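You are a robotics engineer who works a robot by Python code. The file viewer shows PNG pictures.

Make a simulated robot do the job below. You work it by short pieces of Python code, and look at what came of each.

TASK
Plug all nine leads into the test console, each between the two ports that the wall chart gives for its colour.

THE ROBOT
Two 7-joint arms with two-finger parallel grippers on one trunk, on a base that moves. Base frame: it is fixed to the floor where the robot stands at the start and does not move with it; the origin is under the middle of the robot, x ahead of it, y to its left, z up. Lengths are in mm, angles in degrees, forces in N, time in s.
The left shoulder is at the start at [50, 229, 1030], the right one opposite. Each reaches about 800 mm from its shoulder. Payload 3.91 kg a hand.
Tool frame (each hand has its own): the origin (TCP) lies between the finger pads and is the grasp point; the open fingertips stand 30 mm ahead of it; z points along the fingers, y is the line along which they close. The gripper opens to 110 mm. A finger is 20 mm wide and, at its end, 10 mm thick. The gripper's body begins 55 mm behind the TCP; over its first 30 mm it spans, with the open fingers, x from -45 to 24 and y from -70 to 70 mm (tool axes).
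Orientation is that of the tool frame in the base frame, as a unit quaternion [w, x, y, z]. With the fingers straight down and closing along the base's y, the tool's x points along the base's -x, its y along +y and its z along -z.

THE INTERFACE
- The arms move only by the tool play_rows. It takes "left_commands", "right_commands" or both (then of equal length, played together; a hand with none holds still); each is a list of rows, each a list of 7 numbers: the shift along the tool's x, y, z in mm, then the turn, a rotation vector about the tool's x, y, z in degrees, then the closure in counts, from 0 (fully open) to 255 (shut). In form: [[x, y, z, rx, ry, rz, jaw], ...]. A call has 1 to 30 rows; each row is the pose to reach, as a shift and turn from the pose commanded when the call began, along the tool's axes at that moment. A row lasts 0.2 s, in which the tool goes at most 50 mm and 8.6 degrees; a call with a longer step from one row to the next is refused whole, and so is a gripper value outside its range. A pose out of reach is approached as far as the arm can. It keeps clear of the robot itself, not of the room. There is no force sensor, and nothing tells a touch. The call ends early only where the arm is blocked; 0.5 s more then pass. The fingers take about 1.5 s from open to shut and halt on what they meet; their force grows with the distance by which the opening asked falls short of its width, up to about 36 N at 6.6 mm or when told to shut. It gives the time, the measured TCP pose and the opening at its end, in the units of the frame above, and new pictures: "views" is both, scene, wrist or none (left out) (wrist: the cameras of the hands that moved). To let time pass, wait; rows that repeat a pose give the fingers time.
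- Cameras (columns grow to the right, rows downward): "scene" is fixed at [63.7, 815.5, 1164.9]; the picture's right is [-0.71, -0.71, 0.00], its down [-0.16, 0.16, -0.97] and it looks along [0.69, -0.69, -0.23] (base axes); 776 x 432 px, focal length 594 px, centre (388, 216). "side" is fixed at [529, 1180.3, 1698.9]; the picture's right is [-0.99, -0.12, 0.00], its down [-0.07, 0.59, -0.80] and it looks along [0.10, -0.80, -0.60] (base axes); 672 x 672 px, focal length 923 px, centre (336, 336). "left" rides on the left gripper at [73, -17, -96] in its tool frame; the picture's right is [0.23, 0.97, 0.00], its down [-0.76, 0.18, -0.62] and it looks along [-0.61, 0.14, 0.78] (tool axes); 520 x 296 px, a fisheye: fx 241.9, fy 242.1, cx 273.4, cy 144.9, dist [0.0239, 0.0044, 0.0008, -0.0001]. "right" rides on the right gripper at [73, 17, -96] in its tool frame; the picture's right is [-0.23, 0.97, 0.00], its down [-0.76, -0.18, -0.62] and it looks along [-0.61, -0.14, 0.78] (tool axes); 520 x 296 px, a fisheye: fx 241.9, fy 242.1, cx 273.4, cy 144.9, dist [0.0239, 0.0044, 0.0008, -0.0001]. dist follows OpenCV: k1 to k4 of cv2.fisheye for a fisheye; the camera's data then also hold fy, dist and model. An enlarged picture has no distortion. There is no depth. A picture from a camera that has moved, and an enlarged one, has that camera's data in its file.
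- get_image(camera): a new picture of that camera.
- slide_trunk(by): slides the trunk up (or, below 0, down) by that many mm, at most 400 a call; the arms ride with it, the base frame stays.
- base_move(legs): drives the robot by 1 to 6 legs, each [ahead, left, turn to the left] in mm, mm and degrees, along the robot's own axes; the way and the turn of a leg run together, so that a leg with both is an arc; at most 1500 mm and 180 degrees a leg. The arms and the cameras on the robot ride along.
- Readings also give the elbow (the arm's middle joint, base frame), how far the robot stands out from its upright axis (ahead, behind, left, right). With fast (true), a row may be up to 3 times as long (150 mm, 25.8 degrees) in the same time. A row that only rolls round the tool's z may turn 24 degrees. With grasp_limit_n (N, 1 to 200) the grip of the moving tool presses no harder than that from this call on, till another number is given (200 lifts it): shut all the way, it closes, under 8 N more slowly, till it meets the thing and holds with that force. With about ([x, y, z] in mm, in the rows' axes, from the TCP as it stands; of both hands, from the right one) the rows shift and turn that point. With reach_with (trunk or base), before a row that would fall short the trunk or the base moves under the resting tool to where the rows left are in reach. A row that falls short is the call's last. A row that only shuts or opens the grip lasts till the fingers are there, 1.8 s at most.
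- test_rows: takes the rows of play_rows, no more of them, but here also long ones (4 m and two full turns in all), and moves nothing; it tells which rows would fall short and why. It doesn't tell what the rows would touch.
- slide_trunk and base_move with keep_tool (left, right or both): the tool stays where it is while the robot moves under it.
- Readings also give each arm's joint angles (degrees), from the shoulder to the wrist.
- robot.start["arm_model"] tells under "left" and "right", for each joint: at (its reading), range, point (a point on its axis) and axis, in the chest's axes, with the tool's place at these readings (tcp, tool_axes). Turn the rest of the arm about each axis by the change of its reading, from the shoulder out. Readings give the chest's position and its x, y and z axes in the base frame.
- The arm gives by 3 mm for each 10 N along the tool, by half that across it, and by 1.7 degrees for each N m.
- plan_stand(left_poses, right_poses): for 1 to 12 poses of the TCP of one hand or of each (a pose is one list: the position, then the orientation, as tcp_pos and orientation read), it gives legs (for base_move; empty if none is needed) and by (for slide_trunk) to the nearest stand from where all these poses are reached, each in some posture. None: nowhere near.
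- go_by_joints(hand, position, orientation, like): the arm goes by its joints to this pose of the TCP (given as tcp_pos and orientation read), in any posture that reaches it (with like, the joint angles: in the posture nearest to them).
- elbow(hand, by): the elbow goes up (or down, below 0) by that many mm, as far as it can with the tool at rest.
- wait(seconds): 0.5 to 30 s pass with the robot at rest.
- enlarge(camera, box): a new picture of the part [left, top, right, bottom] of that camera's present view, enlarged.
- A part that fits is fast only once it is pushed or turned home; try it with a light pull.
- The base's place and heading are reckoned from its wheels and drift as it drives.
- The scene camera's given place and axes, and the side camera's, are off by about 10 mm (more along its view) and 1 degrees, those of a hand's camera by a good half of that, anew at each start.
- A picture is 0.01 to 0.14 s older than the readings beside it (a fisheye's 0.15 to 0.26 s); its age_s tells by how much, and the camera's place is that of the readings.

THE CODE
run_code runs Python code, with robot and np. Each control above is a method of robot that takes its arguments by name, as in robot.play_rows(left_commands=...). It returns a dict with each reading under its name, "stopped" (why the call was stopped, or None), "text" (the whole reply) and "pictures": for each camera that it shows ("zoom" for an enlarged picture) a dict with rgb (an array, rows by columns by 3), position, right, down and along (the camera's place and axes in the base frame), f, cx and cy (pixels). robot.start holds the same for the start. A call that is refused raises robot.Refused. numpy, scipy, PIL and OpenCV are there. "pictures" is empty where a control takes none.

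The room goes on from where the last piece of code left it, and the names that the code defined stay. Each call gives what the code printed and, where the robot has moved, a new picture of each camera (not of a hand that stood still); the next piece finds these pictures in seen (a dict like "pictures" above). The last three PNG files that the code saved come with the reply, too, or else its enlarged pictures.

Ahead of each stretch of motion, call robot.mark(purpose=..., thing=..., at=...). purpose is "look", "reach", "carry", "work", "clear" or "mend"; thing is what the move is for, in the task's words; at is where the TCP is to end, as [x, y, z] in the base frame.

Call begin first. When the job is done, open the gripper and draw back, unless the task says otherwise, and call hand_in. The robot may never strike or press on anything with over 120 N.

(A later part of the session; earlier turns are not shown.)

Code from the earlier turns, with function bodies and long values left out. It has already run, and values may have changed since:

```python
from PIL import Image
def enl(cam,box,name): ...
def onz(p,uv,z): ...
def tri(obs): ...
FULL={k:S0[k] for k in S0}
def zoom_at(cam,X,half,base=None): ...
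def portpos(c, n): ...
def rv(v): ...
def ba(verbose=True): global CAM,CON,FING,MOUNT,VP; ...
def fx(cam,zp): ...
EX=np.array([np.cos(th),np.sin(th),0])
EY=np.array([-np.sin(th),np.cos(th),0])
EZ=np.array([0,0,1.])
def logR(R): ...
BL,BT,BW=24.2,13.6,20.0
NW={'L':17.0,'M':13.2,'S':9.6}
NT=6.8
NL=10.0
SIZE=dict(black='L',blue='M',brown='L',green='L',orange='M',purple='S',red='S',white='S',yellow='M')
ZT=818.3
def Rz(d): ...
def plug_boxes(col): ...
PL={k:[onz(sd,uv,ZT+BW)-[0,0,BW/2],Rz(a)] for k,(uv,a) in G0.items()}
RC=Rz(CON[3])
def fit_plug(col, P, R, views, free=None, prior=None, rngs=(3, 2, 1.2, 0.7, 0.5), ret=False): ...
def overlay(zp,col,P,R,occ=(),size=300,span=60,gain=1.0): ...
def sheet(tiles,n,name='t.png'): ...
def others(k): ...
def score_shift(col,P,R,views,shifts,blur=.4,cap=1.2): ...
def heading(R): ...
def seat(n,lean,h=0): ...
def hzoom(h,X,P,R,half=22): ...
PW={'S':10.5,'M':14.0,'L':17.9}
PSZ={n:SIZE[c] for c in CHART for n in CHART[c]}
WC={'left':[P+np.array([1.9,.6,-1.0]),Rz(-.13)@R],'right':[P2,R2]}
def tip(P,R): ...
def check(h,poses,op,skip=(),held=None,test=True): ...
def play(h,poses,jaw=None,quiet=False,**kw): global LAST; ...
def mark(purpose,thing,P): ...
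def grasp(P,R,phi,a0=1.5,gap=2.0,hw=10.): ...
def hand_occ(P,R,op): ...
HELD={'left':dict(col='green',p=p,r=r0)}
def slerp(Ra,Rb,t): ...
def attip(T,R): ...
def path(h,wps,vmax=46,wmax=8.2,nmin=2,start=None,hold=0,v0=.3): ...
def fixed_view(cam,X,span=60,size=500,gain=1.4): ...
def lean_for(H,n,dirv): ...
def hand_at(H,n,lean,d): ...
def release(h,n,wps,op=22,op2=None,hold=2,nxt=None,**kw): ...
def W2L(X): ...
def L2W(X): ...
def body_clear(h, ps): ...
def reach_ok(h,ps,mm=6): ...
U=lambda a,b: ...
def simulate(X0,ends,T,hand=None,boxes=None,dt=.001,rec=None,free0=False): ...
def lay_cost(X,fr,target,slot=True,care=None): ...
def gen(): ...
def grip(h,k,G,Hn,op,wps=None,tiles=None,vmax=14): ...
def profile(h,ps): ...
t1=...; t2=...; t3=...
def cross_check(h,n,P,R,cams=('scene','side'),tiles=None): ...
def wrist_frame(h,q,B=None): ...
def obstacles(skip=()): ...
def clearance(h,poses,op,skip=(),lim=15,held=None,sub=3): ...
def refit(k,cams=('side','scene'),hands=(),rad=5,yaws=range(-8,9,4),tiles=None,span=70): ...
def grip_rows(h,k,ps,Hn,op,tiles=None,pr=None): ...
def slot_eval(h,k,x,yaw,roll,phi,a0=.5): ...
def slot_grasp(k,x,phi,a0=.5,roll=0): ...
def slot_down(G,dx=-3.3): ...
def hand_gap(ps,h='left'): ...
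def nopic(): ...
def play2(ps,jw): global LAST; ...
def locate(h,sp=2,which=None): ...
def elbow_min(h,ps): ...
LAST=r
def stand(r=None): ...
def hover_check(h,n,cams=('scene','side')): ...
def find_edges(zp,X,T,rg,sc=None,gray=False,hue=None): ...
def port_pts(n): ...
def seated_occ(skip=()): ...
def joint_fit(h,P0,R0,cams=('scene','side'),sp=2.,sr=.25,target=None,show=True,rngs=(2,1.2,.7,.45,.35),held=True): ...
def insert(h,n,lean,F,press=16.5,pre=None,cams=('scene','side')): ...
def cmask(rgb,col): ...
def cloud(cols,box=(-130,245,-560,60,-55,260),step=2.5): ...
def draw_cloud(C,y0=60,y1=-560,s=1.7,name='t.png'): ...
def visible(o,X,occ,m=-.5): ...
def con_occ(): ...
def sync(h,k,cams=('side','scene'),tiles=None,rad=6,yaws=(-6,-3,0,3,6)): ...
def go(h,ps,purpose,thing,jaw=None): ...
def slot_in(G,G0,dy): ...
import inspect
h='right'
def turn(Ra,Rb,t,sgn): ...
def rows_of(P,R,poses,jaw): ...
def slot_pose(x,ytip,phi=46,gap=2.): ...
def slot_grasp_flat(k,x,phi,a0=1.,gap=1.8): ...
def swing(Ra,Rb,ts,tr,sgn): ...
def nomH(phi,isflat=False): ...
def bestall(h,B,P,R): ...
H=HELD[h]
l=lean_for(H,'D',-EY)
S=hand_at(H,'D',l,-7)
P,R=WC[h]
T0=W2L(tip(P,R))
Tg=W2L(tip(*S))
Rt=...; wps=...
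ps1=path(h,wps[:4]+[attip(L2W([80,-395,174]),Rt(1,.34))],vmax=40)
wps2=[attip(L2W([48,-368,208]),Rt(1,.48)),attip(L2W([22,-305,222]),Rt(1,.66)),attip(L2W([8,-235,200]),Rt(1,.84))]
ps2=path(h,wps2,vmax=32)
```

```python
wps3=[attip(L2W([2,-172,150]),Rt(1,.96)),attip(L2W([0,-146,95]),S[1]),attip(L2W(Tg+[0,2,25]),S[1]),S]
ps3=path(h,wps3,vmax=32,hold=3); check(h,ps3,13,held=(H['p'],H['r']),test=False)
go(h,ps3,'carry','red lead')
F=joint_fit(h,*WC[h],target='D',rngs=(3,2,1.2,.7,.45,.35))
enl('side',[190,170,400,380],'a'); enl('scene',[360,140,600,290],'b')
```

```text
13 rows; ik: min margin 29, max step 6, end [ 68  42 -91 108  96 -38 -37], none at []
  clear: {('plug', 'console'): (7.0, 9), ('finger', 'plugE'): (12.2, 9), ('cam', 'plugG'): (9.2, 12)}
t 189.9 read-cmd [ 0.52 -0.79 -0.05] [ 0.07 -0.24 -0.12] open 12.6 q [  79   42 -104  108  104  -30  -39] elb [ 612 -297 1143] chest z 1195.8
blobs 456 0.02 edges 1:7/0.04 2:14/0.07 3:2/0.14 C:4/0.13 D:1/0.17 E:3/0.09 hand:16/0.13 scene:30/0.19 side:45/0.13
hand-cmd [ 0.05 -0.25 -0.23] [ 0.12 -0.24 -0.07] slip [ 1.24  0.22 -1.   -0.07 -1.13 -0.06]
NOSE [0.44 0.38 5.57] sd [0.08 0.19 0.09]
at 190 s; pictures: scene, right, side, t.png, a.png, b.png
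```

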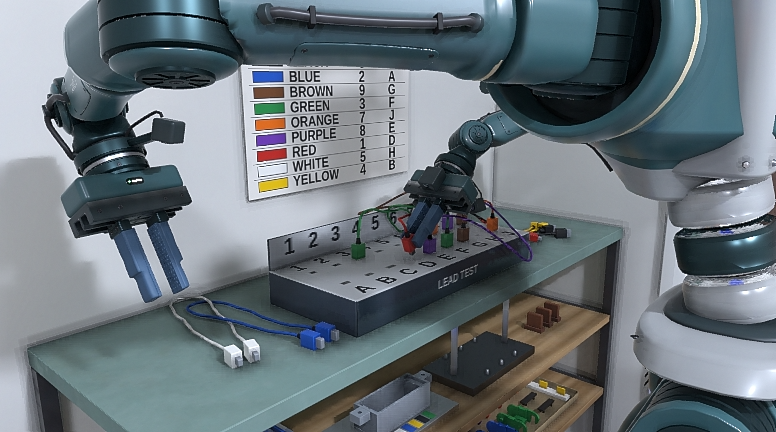

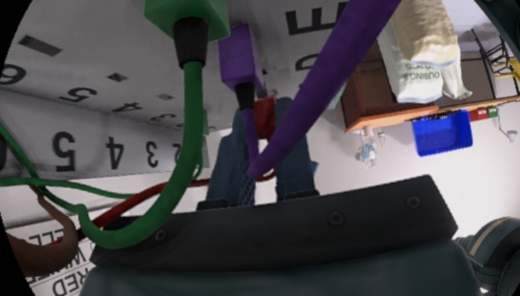

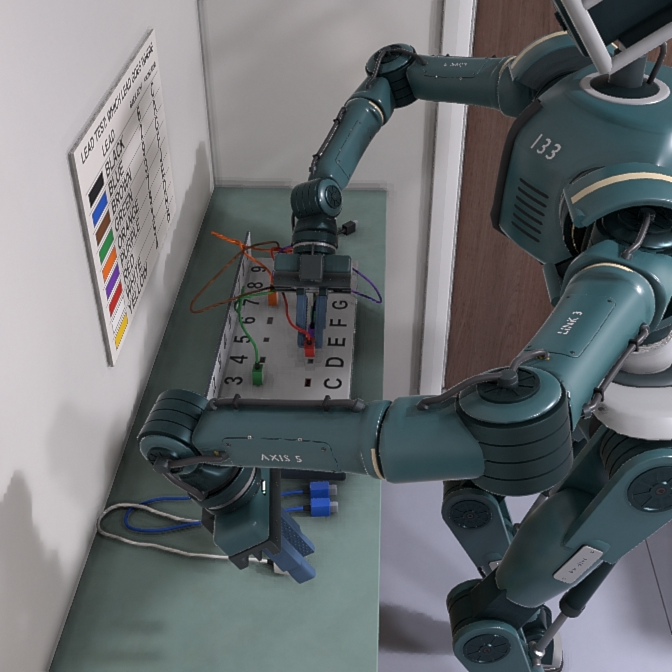

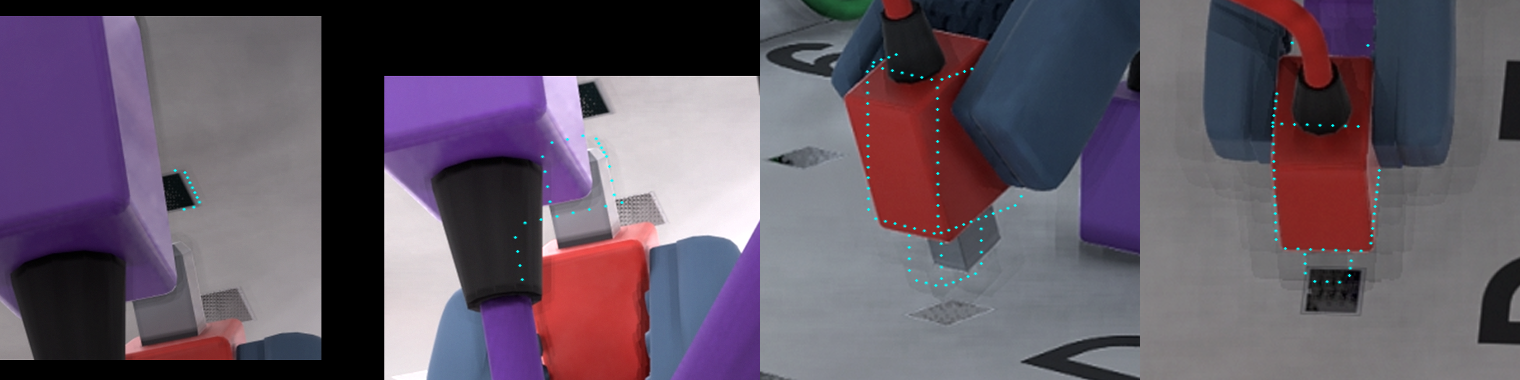

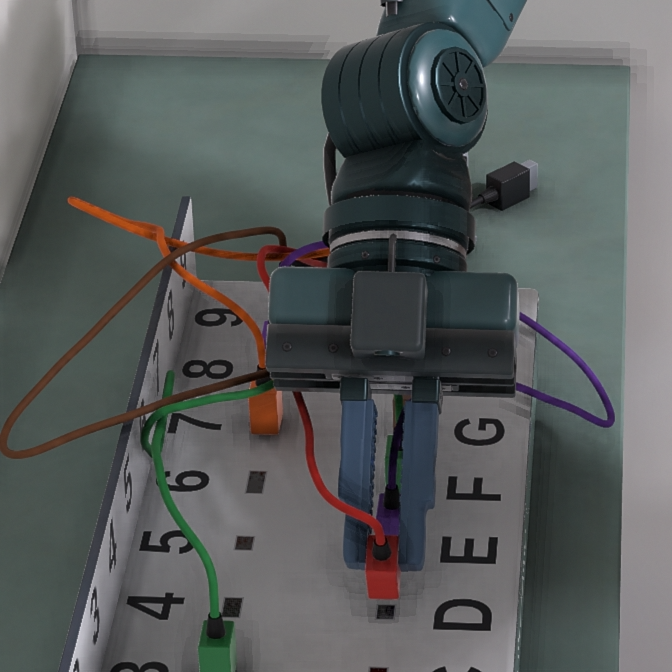

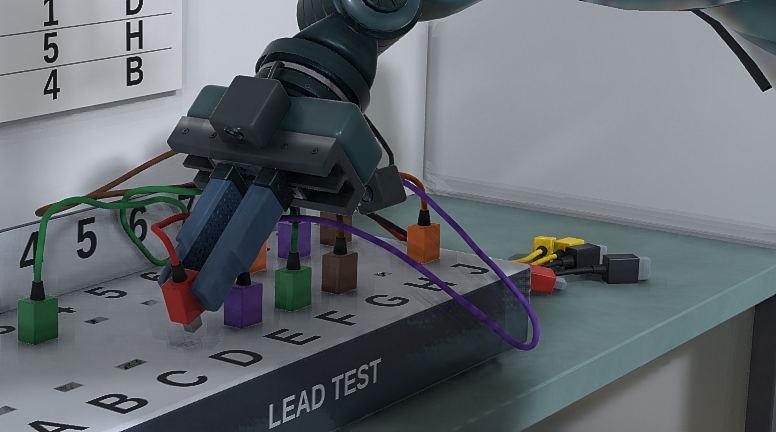

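```python
def reslip(h,P,R,angs=range(-40,41,4),cams=('scene','side'),tiles=None,rad=7):
    """search the held plug's turn about the closing axis, then fit it in the fixed cameras"""
    H=HELD[h]; Pp=P+R@H['p']; Rp=R@H['r']; occ=hand_occ(P,R,H['w'])+seated_occ()+con_occ()
    V=[(fx(c,zoom_at(c,Pp,50 if c=='scene' else 56,fx(c,FULL[c]))),occ) for c in cams]
    g=np.arange(-rad,rad+.01,.7); sh=np.array([R[:,0]*a+R[:,2]*b for a in g for b in g]); bs=(-1,)
    for a in angs:
        Ra=rv(R[:,1]*a)@Rp; s=score_shift(H['col'],Pp,Ra,V,sh); i=s.argmax()
        if s[i]>bs[0]: bs=(s[i],Pp+sh[i],Ra,a)
    isflat=H['w']>17
    p,r,inf=fit_plug(H['col'],bs[1],bs[2],V,prior=[2,2,.4,.5,.5,4] if isflat else [2,.4,2,.5,4,.5],rngs=(1.2,.8,.5))
    print('turn',bs[3],'score %.2f rms %.2f n %d'%(bs[0],inf['rms'],inf['n']),'p',R.T@(p-P),'axis in hand',R.T@r[:,0],'phi %.1f'%np.degrees(np.arctan2((R.T@r[:,0])[2],(R.T@r[:,0])[0])))
    if tiles is not None: tiles+=[overlay(v[0],H['col'],p,r,occ,400,span=60,gain=110/max(60,np.median(v[0]['rgb']))) for v in V]
    return R.T@(p-P),R.T@r
tiles=[]; pp,rr=reslip(h,F['P'],F['R'],tiles=tiles); print(H['p']); sheet(tiles,2)
```

```text
turn 24 score 0.85 rms 0.13 n 137 p [-1.89 -0.05 31.02] axis in hand [ 0.94 -0.01  0.34] phi 20.2
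[ 0.11 -0.09 28.12]
at 190 s; pictures: t.png
```

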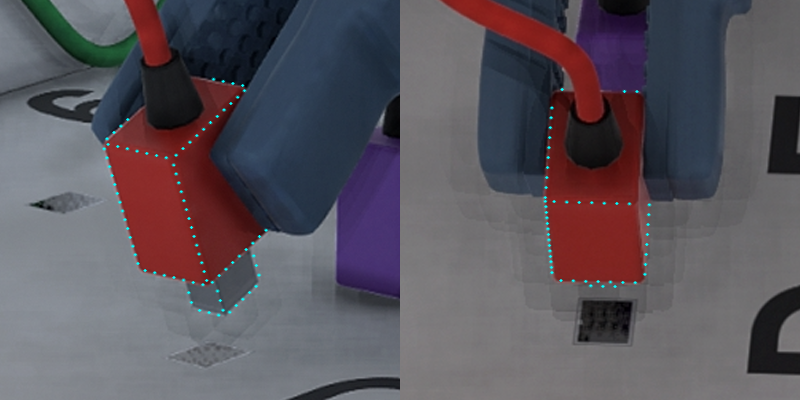

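```python
print(BL,BT,BW,NW,NT,NL,PSZ,PW); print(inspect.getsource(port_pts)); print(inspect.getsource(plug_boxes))
Hs=dict(H); Hs['p'],Hs['r']=pp,rr
Pn=F['P']+F['R']@pp; Rn=F['R']@rr
for u in (-NW/2,NW/2): print(W2L(Pn+Rn@[22,0,u])-W2L(portpos(CON,'D')))
print(RC.T@Rn)
t1=fixed_view('side',portpos(CON,'D')+EZ*3,34,600,2.); t2=fixed_view('scene',portpos(CON,'D')+EZ*10,40,600,1.6); t3=fixed_view('side',portpos(CON,'5'),34,600,2.); sheet([t1,t2,t3],3)
```

```text
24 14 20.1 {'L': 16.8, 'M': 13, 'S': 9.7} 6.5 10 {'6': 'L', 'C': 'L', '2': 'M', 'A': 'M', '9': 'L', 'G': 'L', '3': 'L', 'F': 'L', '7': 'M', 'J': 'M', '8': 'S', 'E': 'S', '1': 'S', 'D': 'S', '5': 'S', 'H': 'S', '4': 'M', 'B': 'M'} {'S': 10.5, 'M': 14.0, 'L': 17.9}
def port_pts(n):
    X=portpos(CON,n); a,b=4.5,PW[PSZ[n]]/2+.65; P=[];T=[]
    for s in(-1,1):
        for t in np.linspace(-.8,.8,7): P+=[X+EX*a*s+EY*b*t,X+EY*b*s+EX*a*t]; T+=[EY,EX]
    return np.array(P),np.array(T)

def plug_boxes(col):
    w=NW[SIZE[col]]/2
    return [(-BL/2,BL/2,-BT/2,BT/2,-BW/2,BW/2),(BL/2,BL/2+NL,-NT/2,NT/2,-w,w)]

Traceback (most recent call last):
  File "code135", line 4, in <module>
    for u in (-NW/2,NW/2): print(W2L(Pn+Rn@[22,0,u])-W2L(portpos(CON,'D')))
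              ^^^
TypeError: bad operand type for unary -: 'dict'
at 190 s; pictures: none, as the robot has not moved
```

```python
def pivoted(pp,rr,dl,c=np.array([-1.35,0,25.3])):
    Q_=rv([0,-dl,0]); return c+Q_@(pp-c),Q_@rr
phi_of=lambda r_:np.degrees(np.arctan2(r_[2,0],r_[0,0]))
print(phi_of(rr),phi_of(pivoted(pp,rr,10)[1]))
Ps,Rs_=seat('D',l); th0=np.degrees(np.arctan2(-(RC.T@Rn)[1,0],-(RC.T@Rn)[2,0])); print('tilt',th0,RC.T@Rs_)
w2=NW['S']/2
def mend_pose(th,dl,s,d):
    Rp=rv(-EX*th)@Rs_; u=np.sign(Rp[:,2]@-EY); Pp=portpos(CON,'D')-EY*s-EZ*d-Rp@[22,0,u*w2]
    p_,r_=pivoted(pp,rr,dl); Rh=Rp@r_.T; return Pp-Rh@p_,Rh
A_=mend_pose(th0,0,4.9,-6); print('check same orientation',np.degrees(logR(A_[1]@F['R'].T)),W2L(A_[0])-W2L(F['P']))
seqA=[mend_pose(th0,0,s,d) for s,d in((4.9,-6.5),(4.6,-4),(4.6,-2),(4.8,-.5),(5,.7),(5.1,1.1))]
seqB=[mend_pose(th,(th0-th)*(1+4/th0),5.25+o,d) for th,d,o in((20,1.3,.5),(17,1.8,.8),(14,2.4,.8),(10.5,3.2,.8),(7,4,.8),(3.5,4.6,.8),(1,5,.8),(0,5,.7),(0,5,.3))]
for q in seqA+seqB: print(W2L(tip(*q))-W2L(portpos(CON,'D')),end=' ')
print(clearance(h,seqA+seqB,13))
Hx=dict(H); Hx['p'],Hx['r']=pivoted(pp,rr,th0+4); print(Hx['p'],phi_of(Hx['r']),clearance(h,[hand_at(Hx,'D',l,10)],13))
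```

```text
20.160039190912094 30.16003919091209
tilt 22.215688703663115 [[ 0.  1. -0.]
 [ 0. -0. -1.]
 [-1.  0.  0.]]
check same orientation [-0.02  0.31 -0.4 ] [-0.18  4.64 -3.8 ]
[-0.07  5.88 24.33] [-0.07  6.18 21.83] [-0.07  6.18 19.83] [-0.07  5.98 18.33] [-0.07  5.78 17.13] [-0.07  5.68 16.73] [-0.07  4.15 16.81] [-0.07  2.63 16.64] [-0.07  1.4  16.31] [-0.08 -0.06 15.75] [-0.08 -1.53 15.1 ] [-0.08 -3.01 14.56] [-0.08 -4.07 14.15] [-0.09 -4.39 14.13] [-0.09 -3.99 14.13] {('finger', 'plugE'): (1.6, 12), ('cam', 'plugG'): (3.9, 7), ('finger', 'console'): (7.1, 12)}
[-4.36 -0.05 30.19] 46.37572789457521 {('finger', 'console'): (2.1, 0), ('finger', 'plugE'): (-0.3, 0), ('cam', 'plugG'): (3.7, 0)}
at 190 s; pictures: none, as the robot has not moved
```

```python
WC[h]=[F['P'],F['R']]; H['p'],H['r']=pp,rr
mark('mend','red lead',seqB[-1][0]); play(h,seqA)
D_=portpos(CON,'D'); sheet([fixed_view('side',D_+EZ*6,40,500,2.),fixed_view('scene',D_+EZ*10,46,500,1.6)],2)
```

```text
t 191.3 read-cmd [ 0.9  -1.83  2.15] [ 0.19  0.16 -0.19] open 12.6 q [  77   41 -104  107  103  -29  -39] elb [ 614 -289 1137] chest z 1195.8
at 191 s; pictures: scene, right, side, t.png
```

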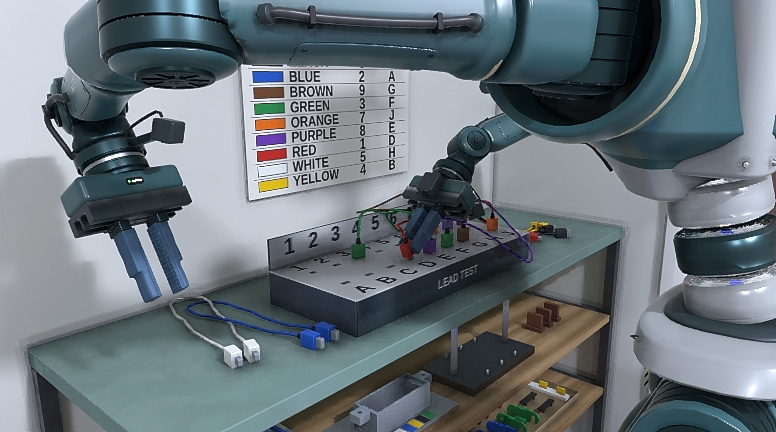

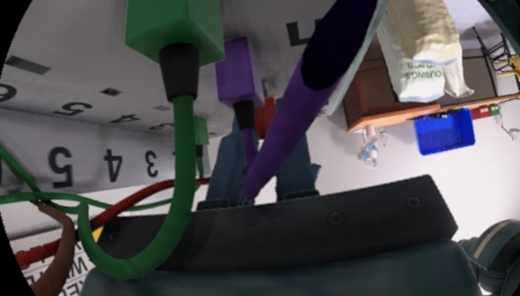

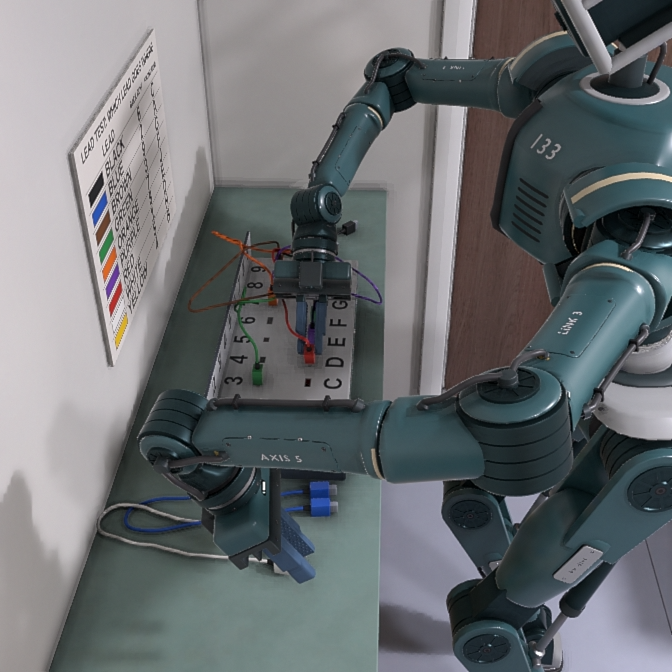

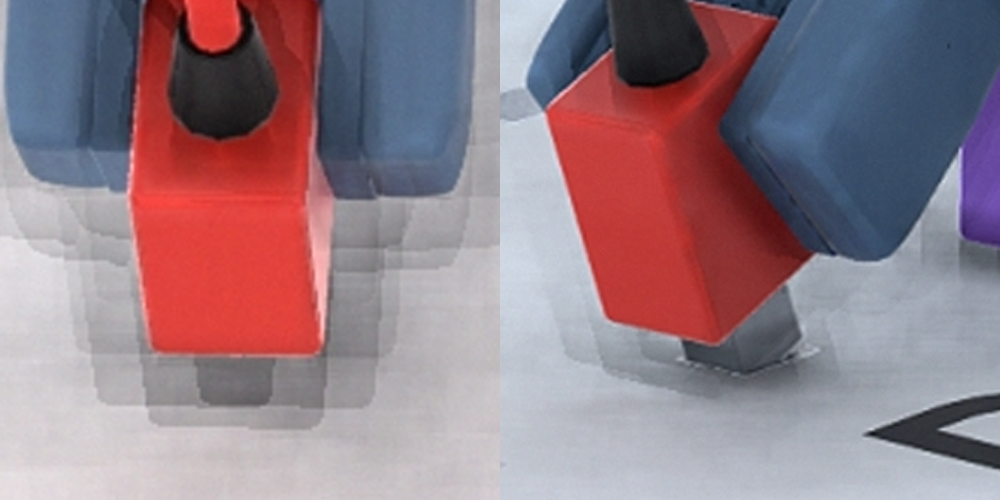

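```python
def corners(h,n,P=None,R=None,tiles=None,angs=range(-6,7,2),rad=3):
    P,R=(P,R) if P is not None else WC[h]; p_,r_=reslip(h,P,R,angs=angs,rad=rad,tiles=tiles); Pn,Rn=P+R@p_,R@r_; w2=NW[SIZE[HELD[h]['col']]]/2
    print([W2L(Pn+Rn@[22,0,u])-W2L(portpos(CON,n)) for u in(-w2,w2)],'tilt %.1f'%np.degrees(np.arctan2(-(RC.T@Rn)[1,0],-(RC.T@Rn)[2,0])),'%.1f'%np.degrees(np.arctan2((RC.T@Rn)[0,0],-(RC.T@Rn)[2,0]))); return p_,r_
tiles=[]; corners(h,'D',tiles=tiles); sheet(tiles,2)
```

```text
turn -2 score 0.86 rms 0.12 n 128 p [-3.24 -0.35 29.56] axis in hand [0.93 0.   0.37] phi 21.8
[array([ 0.12,  4.34, -2.89]), array([ 0.18, -4.74,  0.52])] tilt 20.6 -0.4
at 191 s; pictures: t.png
```

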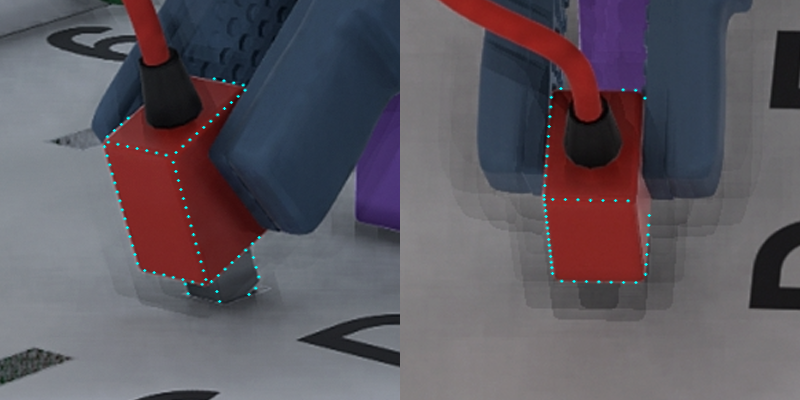

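```python
seqB=[mend_pose(th,(th0-th)*(1+4/th0),5.25+o,d) for th,d,o in((21.5,1.8,.2),(19.5,2.1,.5),(17,2.4,.8),(14,2.9,.8),(10.5,3.5,.8),(7,4.2,.8),(3.5,4.8,.8),(1,5,.8),(0,5,.7),(0,5,.3),(0,5,.3))]
play(h,seqB,grasp_limit_n=14)
H['p'],H['r']=pivoted(pp,rr,th0+4)
tiles=[]; p_,r_=corners(h,'D',tiles=tiles,angs=range(-8,31,3),rad=6); sheet(tiles+[fixed_view('scene',D_+EZ*10,46,400,1.6)],3)
```

```text
t 193.7 read-cmd [-0.43  1.04  2.47] [ 0.85 -0.01 -0.01] open 13.0 q [  80   40 -105  108  100  -32  -35] elb [ 615 -290 1146] chest z 1195.8
turn 10 score 0.90 rms 0.11 n 141 p [-8.88 -0.07 31.31] axis in hand [0.79 0.   0.61] phi 37.7
[array([-0.19,  4.82, -3.16]), array([-0.15, -4.77, -1.7 ])] tilt 8.7 -0.6
at 194 s; pictures: scene, right, side, t.png
```

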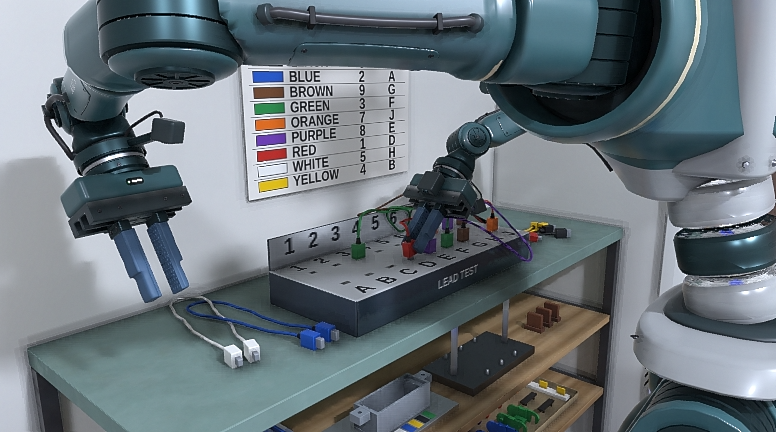

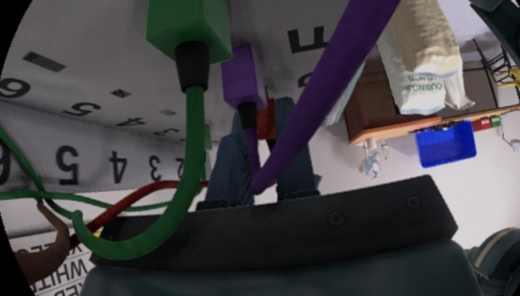

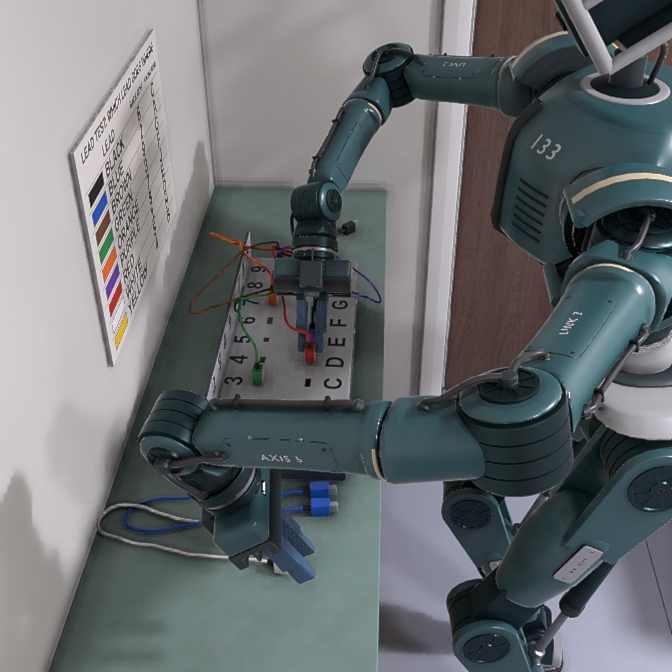

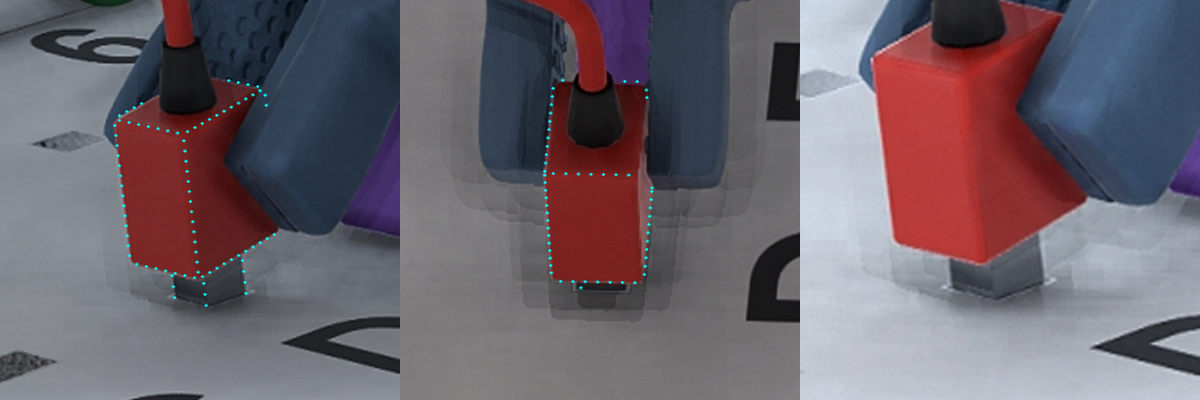

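```python
P,R=WC[h]
play(h,[(P-EY*a+EZ*b,R) for a,b in((.8,1.2),(2,1.4),(3.2,1.3),(4,1.1),(4,1.0),(3,1.),(2,1.2),(1.8,1.3))])
H['p'],H['r']=pivoted(np.array([-6.3,0,31.6]),r_,8)
tiles=[]; p_,r_=corners(h,'D',tiles=tiles,angs=range(-9,10,3),rad=5); sheet(tiles+[fixed_view('scene',D_+EZ*10,46,400,1.6)],3)
```

```text
t 195.5 read-cmd [ 0.2  -0.8   1.98] [ 0.43  0.05 -0.1 ] open 13.3 q [  80   41 -105  108  100  -32  -35] elb [ 614 -290 1148] chest z 1195.8
turn 3 score 0.87 rms 0.12 n 139 p [-7.72 -0.21 31.59] axis in hand [0.71 0.01 0.7 ] phi 44.4
[array([-0.12,  5.  , -2.54]), array([-0.06, -4.7 , -2.21])] tilt 2.0 -0.7
at 196 s; pictures: scene, right, side, t.png
```

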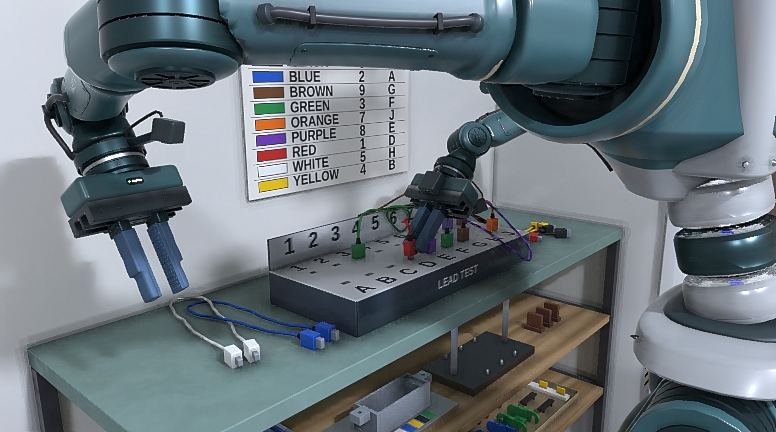

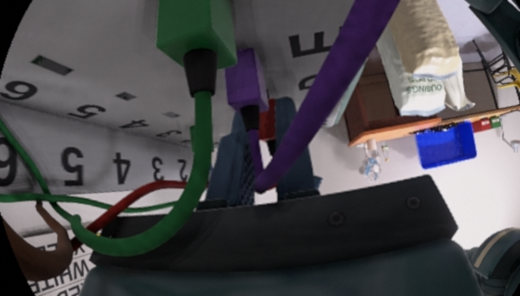

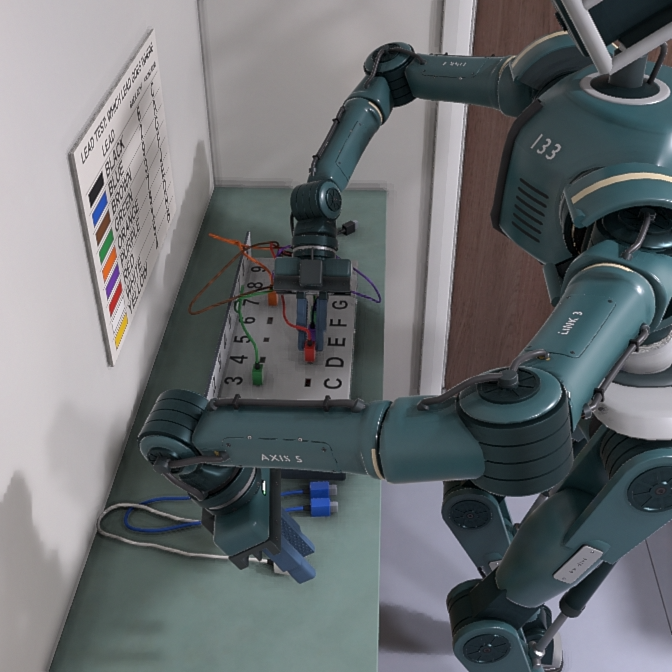

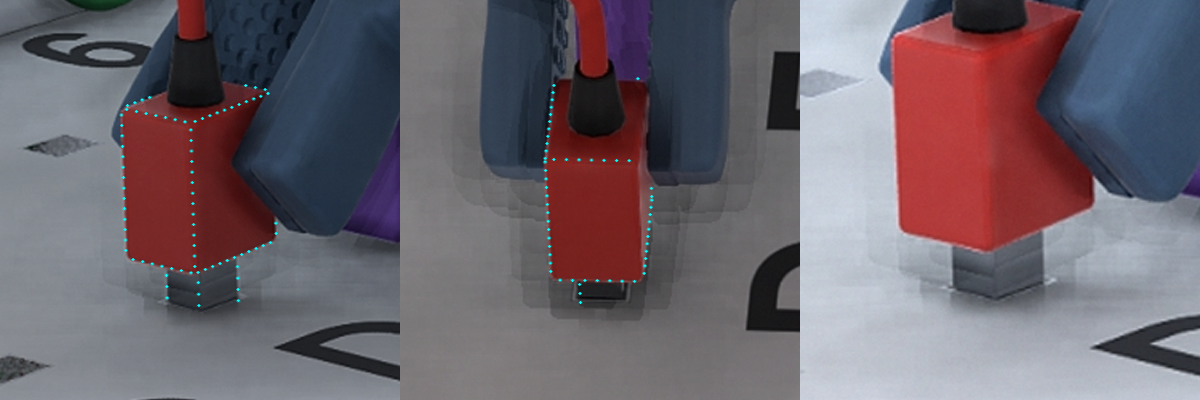

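```python
P,R=WC[h]; mark('work','red lead',P-EZ*6)
Rn=R@r_; piv=D_-EZ*2.4; dR=lambda t:rv(EX*1.6*t)
def pz(d,t=1.): return piv+dR(t)@(P-piv)-EZ*d,dR(t)@R
print(np.degrees(np.arctan2(-(RC.T@dR(1)@Rn)[1,0],-(RC.T@dR(1)@Rn)[2,0])))
play(h,[pz(0,0),pz(0,0),pz(.5,.5)]+[pz(d) for d in (2,4.5,7,9.5,11.5,12.3,12.3,9,5.5,4,4,4,4)],grasp_limit_n=200)
H['p'],H['r']=p_+R.T@(EZ*-1.5),r_
tiles=[]; p_,r_=corners(h,'D',tiles=tiles,angs=range(-6,7,3),rad=6); sheet(tiles+[fixed_view('scene',D_+EZ*10,46,400,1.6)],3)
```

```text
0.35254547330812497
t 198.8 read-cmd [-0.23 -1.1  -2.79] [-0.06  0.04 -0.14] open 12.6 q [  79   41 -106  108  102  -30  -37] elb [ 615 -293 1140] chest z 1191.8
turn -3 score 0.90 rms 0.10 n 125 p [-5.28 -0.22 34.03] axis in hand [0.72 0.01 0.69] phi 43.9
[array([-0.2 ,  4.8 , -9.89]), array([-0.12, -4.9 , -9.74])] tilt 0.9 -0.9
at 199 s; pictures: scene, right, side, t.png
```

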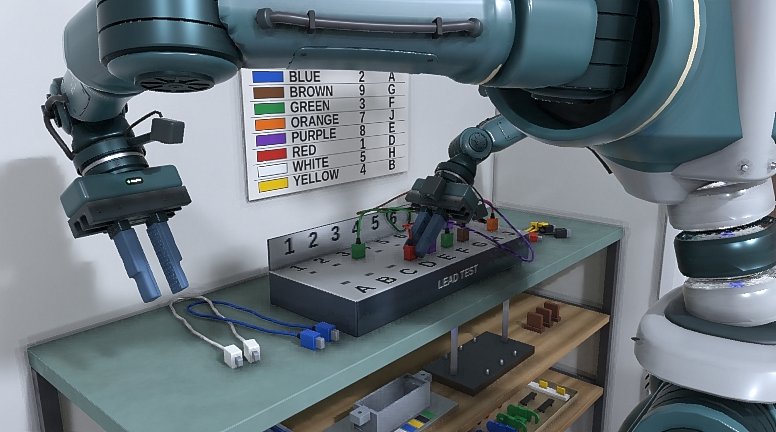

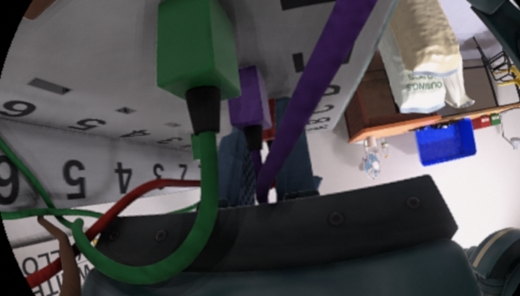

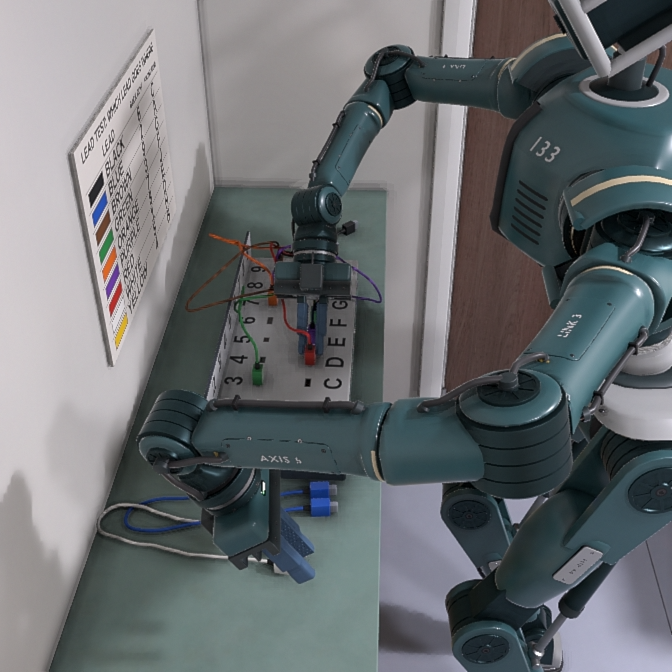

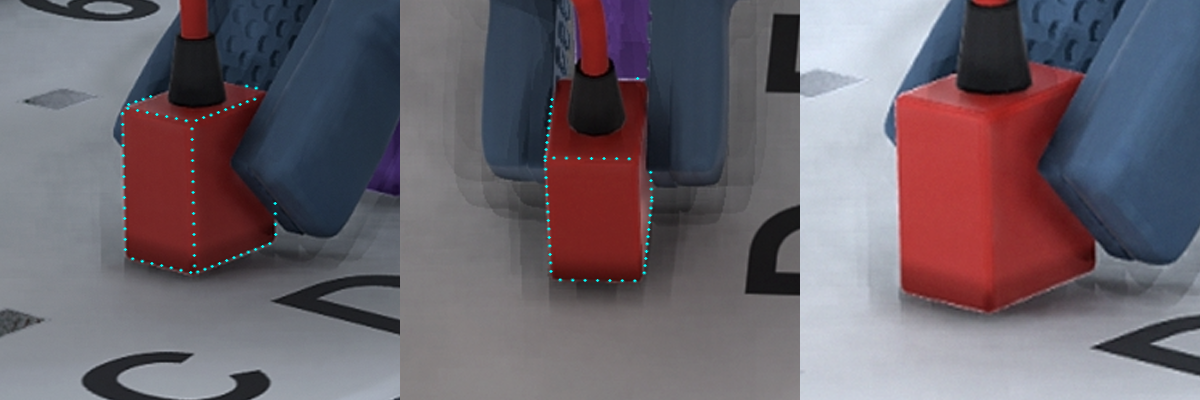

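```python
enl('scene',[490,205,580,255],'a'); enl('side',[270,190,370,290],'b')
```

```text
at 199 s; pictures: a.png, b.png
```

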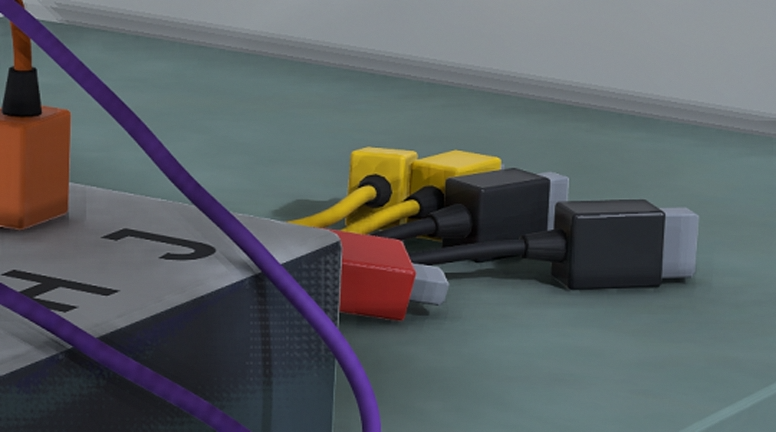

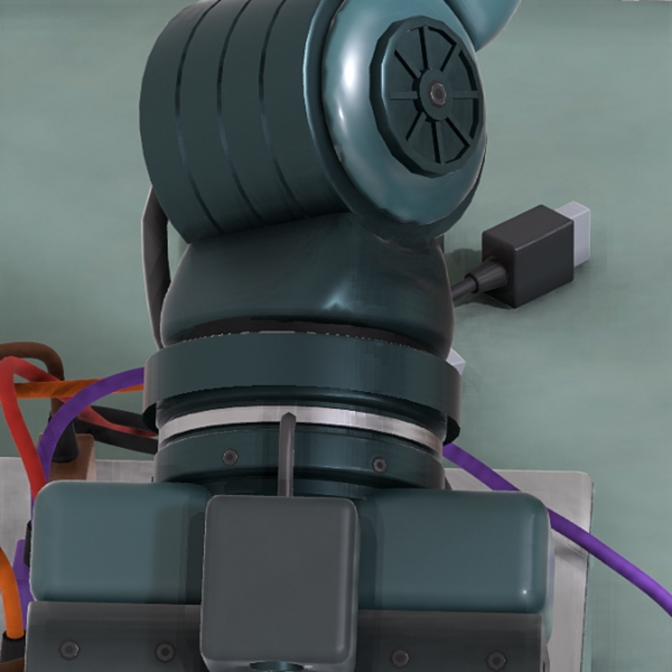

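```python
P,R=WC[h]; WC[h]=[P-EZ*1.,R]; P,R=WC[h]; Ts=W2L(tip(P,R))
Gx=grasp(L2W([15,-640,-45.6]),Rz(-105),44); Rt=lambda a:slerp(R,Gx[1],a)
wps=[attip(L2W(Ts+[0,-5,22]),R),attip(L2W([2,-160,75]),R),attip(L2W([6,-185,140]),Rt(.1)),attip(L2W([12,-270,185]),Rt(.25))]
ps=path(h,wps); check(h,ps,22,skip=('D',),test=True)
release(h,'D',wps,op=22,hold=0)
enl('side',[230,190,380,300],'a'); enl('scene',[400,170,580,270],'b')
```

```text
9 rows; ik: min margin 30, max step 9, end [ 116   49 -109  112  120  -66  -29], none at []
  clear: {('finger', 'console'): (14.1, 0), ('finger', 'plugE'): (4.2, 0), ('cam', 'plugG'): (9.1, 0)}
  test: every row is in reach
t 201.8 read-cmd [ 1.28 -1.32  1.97] [ 0.02  0.13 -0.22] open 21.8 q [ 109   50 -100  111  116  -70  -27] elb [ 581 -332 1261] chest z 1195.0
at 202 s; pictures: scene, right, side, a.png, b.png
```

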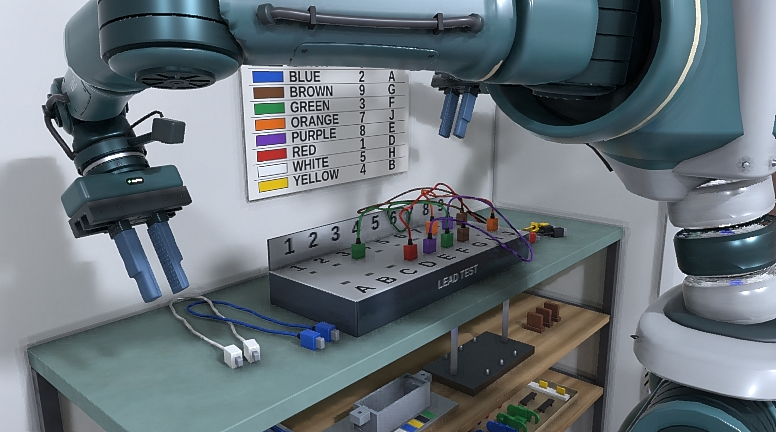

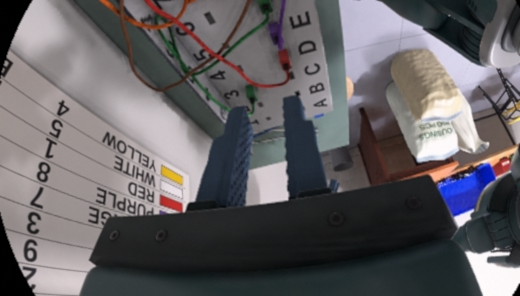

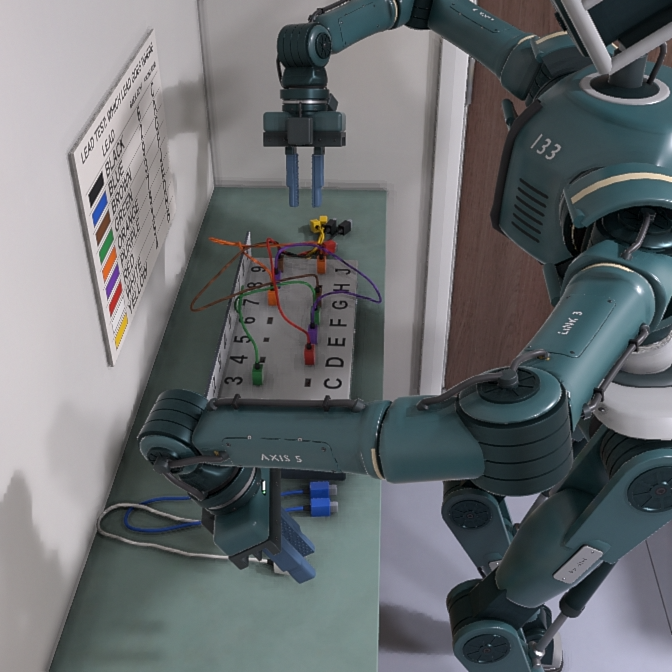

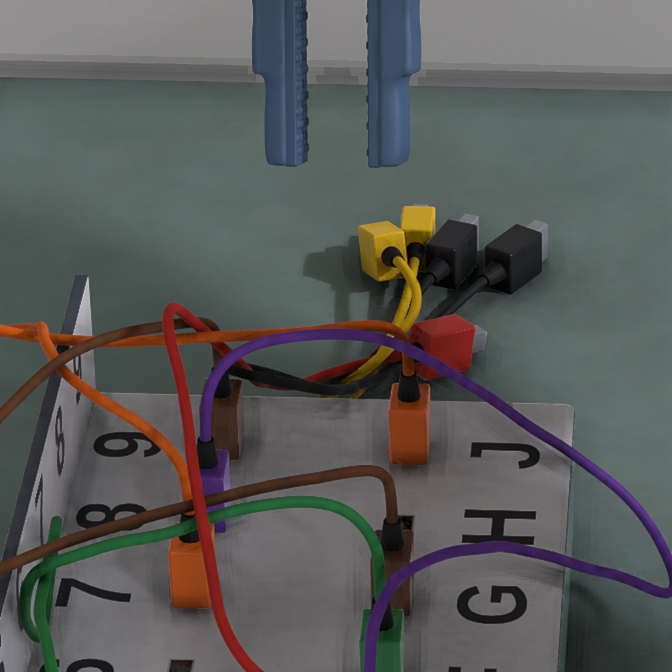

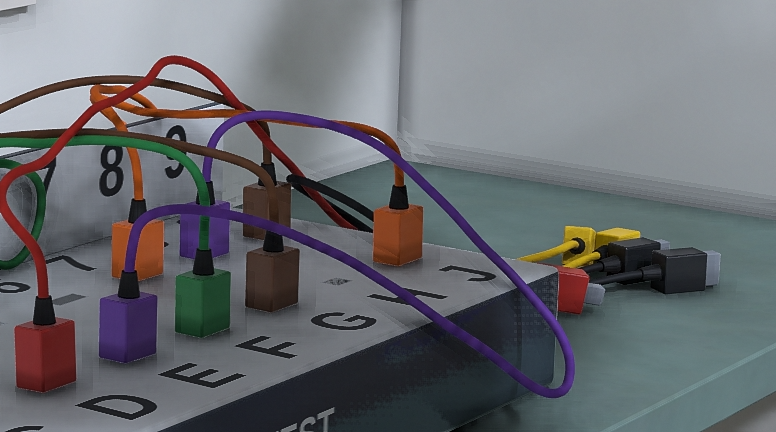

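```python
zs=enl('side',[295,205,360,270],'a'); zc=enl('scene',[510,210,575,246],'b')
for nm,zz in (('a',zs),('b',zc)): Image.fromarray(np.clip(255*(zz['rgb']/255.)**.7,0,255).astype(np.uint8)).save(nm+'.png')
```

```text
at 202 s; pictures: a.png, b.png
```

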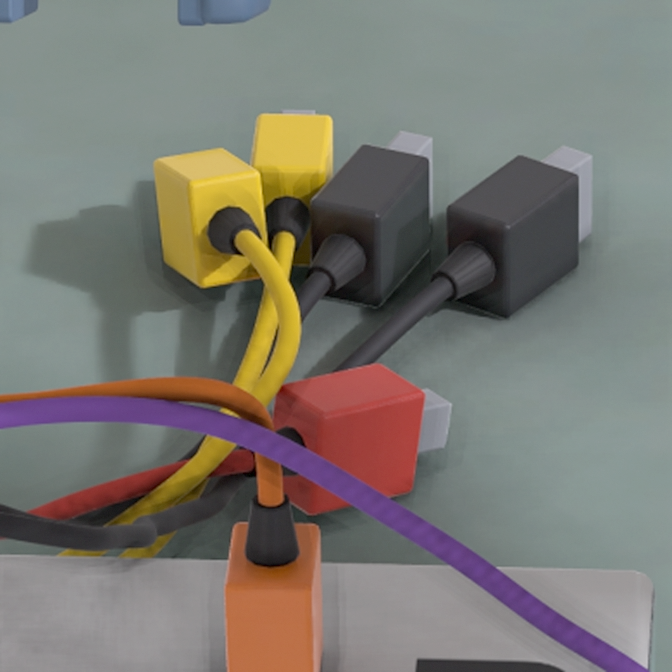

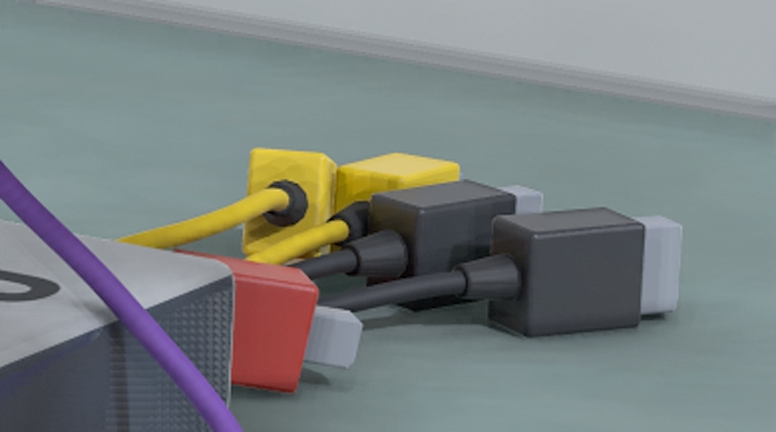

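```python
def ypr(y,p,r): return Rz(y)@rv([0,p,0])@rv([r,0,0])
def angs_of(R):
    y=heading(R); p=np.degrees(np.arcsin(-R[2,0])); r=np.degrees(logR(ypr(y,p,0).T@R))[0]; return np.round([y,p,r],1)
def fit6(k,boot,yaws,pitches,rolls,cams=('side','scene'),hands=(),rad=2.1,tiles=None,extra=()):
    """boot: world point where the cable leaves the boot"""
    col=k[:-1]; P0=boot+ypr(np.mean(yaws),np.mean(pitches),0)[:,0]*21; PL[k]=[P0,ypr(np.mean(yaws),np.mean(pitches),np.mean(rolls))]
    occ=others(k)+con_occ()+seated_occ()+sum([hand_occ(*WC[h_],LAST[h_+'_opening']) for h_ in WC],[])
    V=[(fx(c,zoom_at(c,P0,56,fx(c,FULL[c]))),occ) for c in cams]+[(hzoom(h_,P0,*WC[h_],max(22,242*30/np.linalg.norm(P0-WC[h_][0]+96*WC[h_][1][:,2]-73*WC[h_][1][:,0]))),occ) for h_ in hands]
    g=np.arange(-rad,rad+.01,.7); sh=np.array([[a,b,c] for a in g for b in g for c in g]); bs=(-1,)
    for y in yaws:
        for p_ in pitches:
            for r_ in rolls:
                R_=ypr(y,p_,r_); P_=boot+R_[:,0]*21; s=score_shift(col,P_,R_,V,sh); i=s.argmax()
                if s[i]>bs[0]: bs=(s[i],P_+sh[i],R_)
    p_,r_,inf=fit_plug(col,bs[1],bs[2],V,prior=[3,3,3,5,5,5],rngs=(1.3,1,.7,.5)); PL[k]=[p_,r_]
    low=min((p_+r_@[a,b,c])[2] for B_ in plug_boxes(col) for a in B_[:2] for b in B_[2:4] for c in B_[4:])-ZT
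    print(k,W2L(p_),'ypr',angs_of(r_),'low %.1f score %.2f rms %.2f n %d'%(low,bs[0],inf['rms'],inf['n']))
    if tiles is not None: tiles+=[overlay(v[0],col,p_,r_,occ,350,span=70,gain=120/max(50,np.median(v[0]['rgb']))) for v in V]
cs,cc=fx('side',zs),fx('scene',zc)
bo={}
for k,a,b in (('yellow1',(243,238),(282,200)),('yellow2',(286,234),(343,228)),('black1',(325,275),(357,260)),('black2',(448,283),(465,283))):
    bo[k],e=tri([(cs,a),(cc,b)]); print(k,W2L(bo[k]),e)
bo['red1']=onz(cs,(252,462),ZT+14)
for k in ('red1','yellow1','yellow2','black1','black2'): PL[k][0]=bo[k]+[0,-21,0]
tiles=[]
fit6('black2',bo['black2'],range(-140,-115,5),[0],[0],tiles=tiles)
fit6('black1',bo['black1'],range(-125,-100,5),[0],[0],tiles=tiles)
fit6('yellow1',bo['yellow1'],range(-80,-54,5),[10,17,24],[-10,0,10],tiles=tiles)
fit6('yellow2',bo['yellow2'],range(-100,-79,5),[0,5],[0],tiles=tiles)
fit6('red1',bo['red1'],range(-165,-134,6),[0,8,16],[-20,-10,0,10,20],tiles=tiles,rad=4.2)
sheet(tiles,4)
```

```text
yellow1 [  20.24 -598.03  -36.37] [0.1, 0.1]
yellow2 [  13.52 -610.06  -42.65] [0.3, 0.3]
black1 [   5.81 -600.95  -45.69] [0.3, 0.3]
black2 [ -16.65 -599.11  -45.75] [0.3, 0.3]
black2 [ -27.71 -616.22  -45.45] ypr [-117.3    0.6    0.1] low -0.1 score 0.79 rms 0.12 n 195
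black1 [  -1.51 -618.89  -45.36] ypr [-106.4    1.1   -1.5] low -0.2 score 0.74 rms 0.14 n 165
yellow1 [  27.33 -615.96  -42.69] ypr [-64.9  17.7   0.2] low -0.3 score 0.89 rms 0.11 n 81
yellow2 [  13.63 -629.79  -44.66] ypr [-85.8   3.6   0.8] low 0.0 score 0.90 rms 0.12 n 64
red1 [  -1.47 -540.34  -43.49] ypr [-133.9   10.6   -1.7] low -0.2 score 0.71 rms 0.16 n 152
at 202 s; pictures: t.png
```

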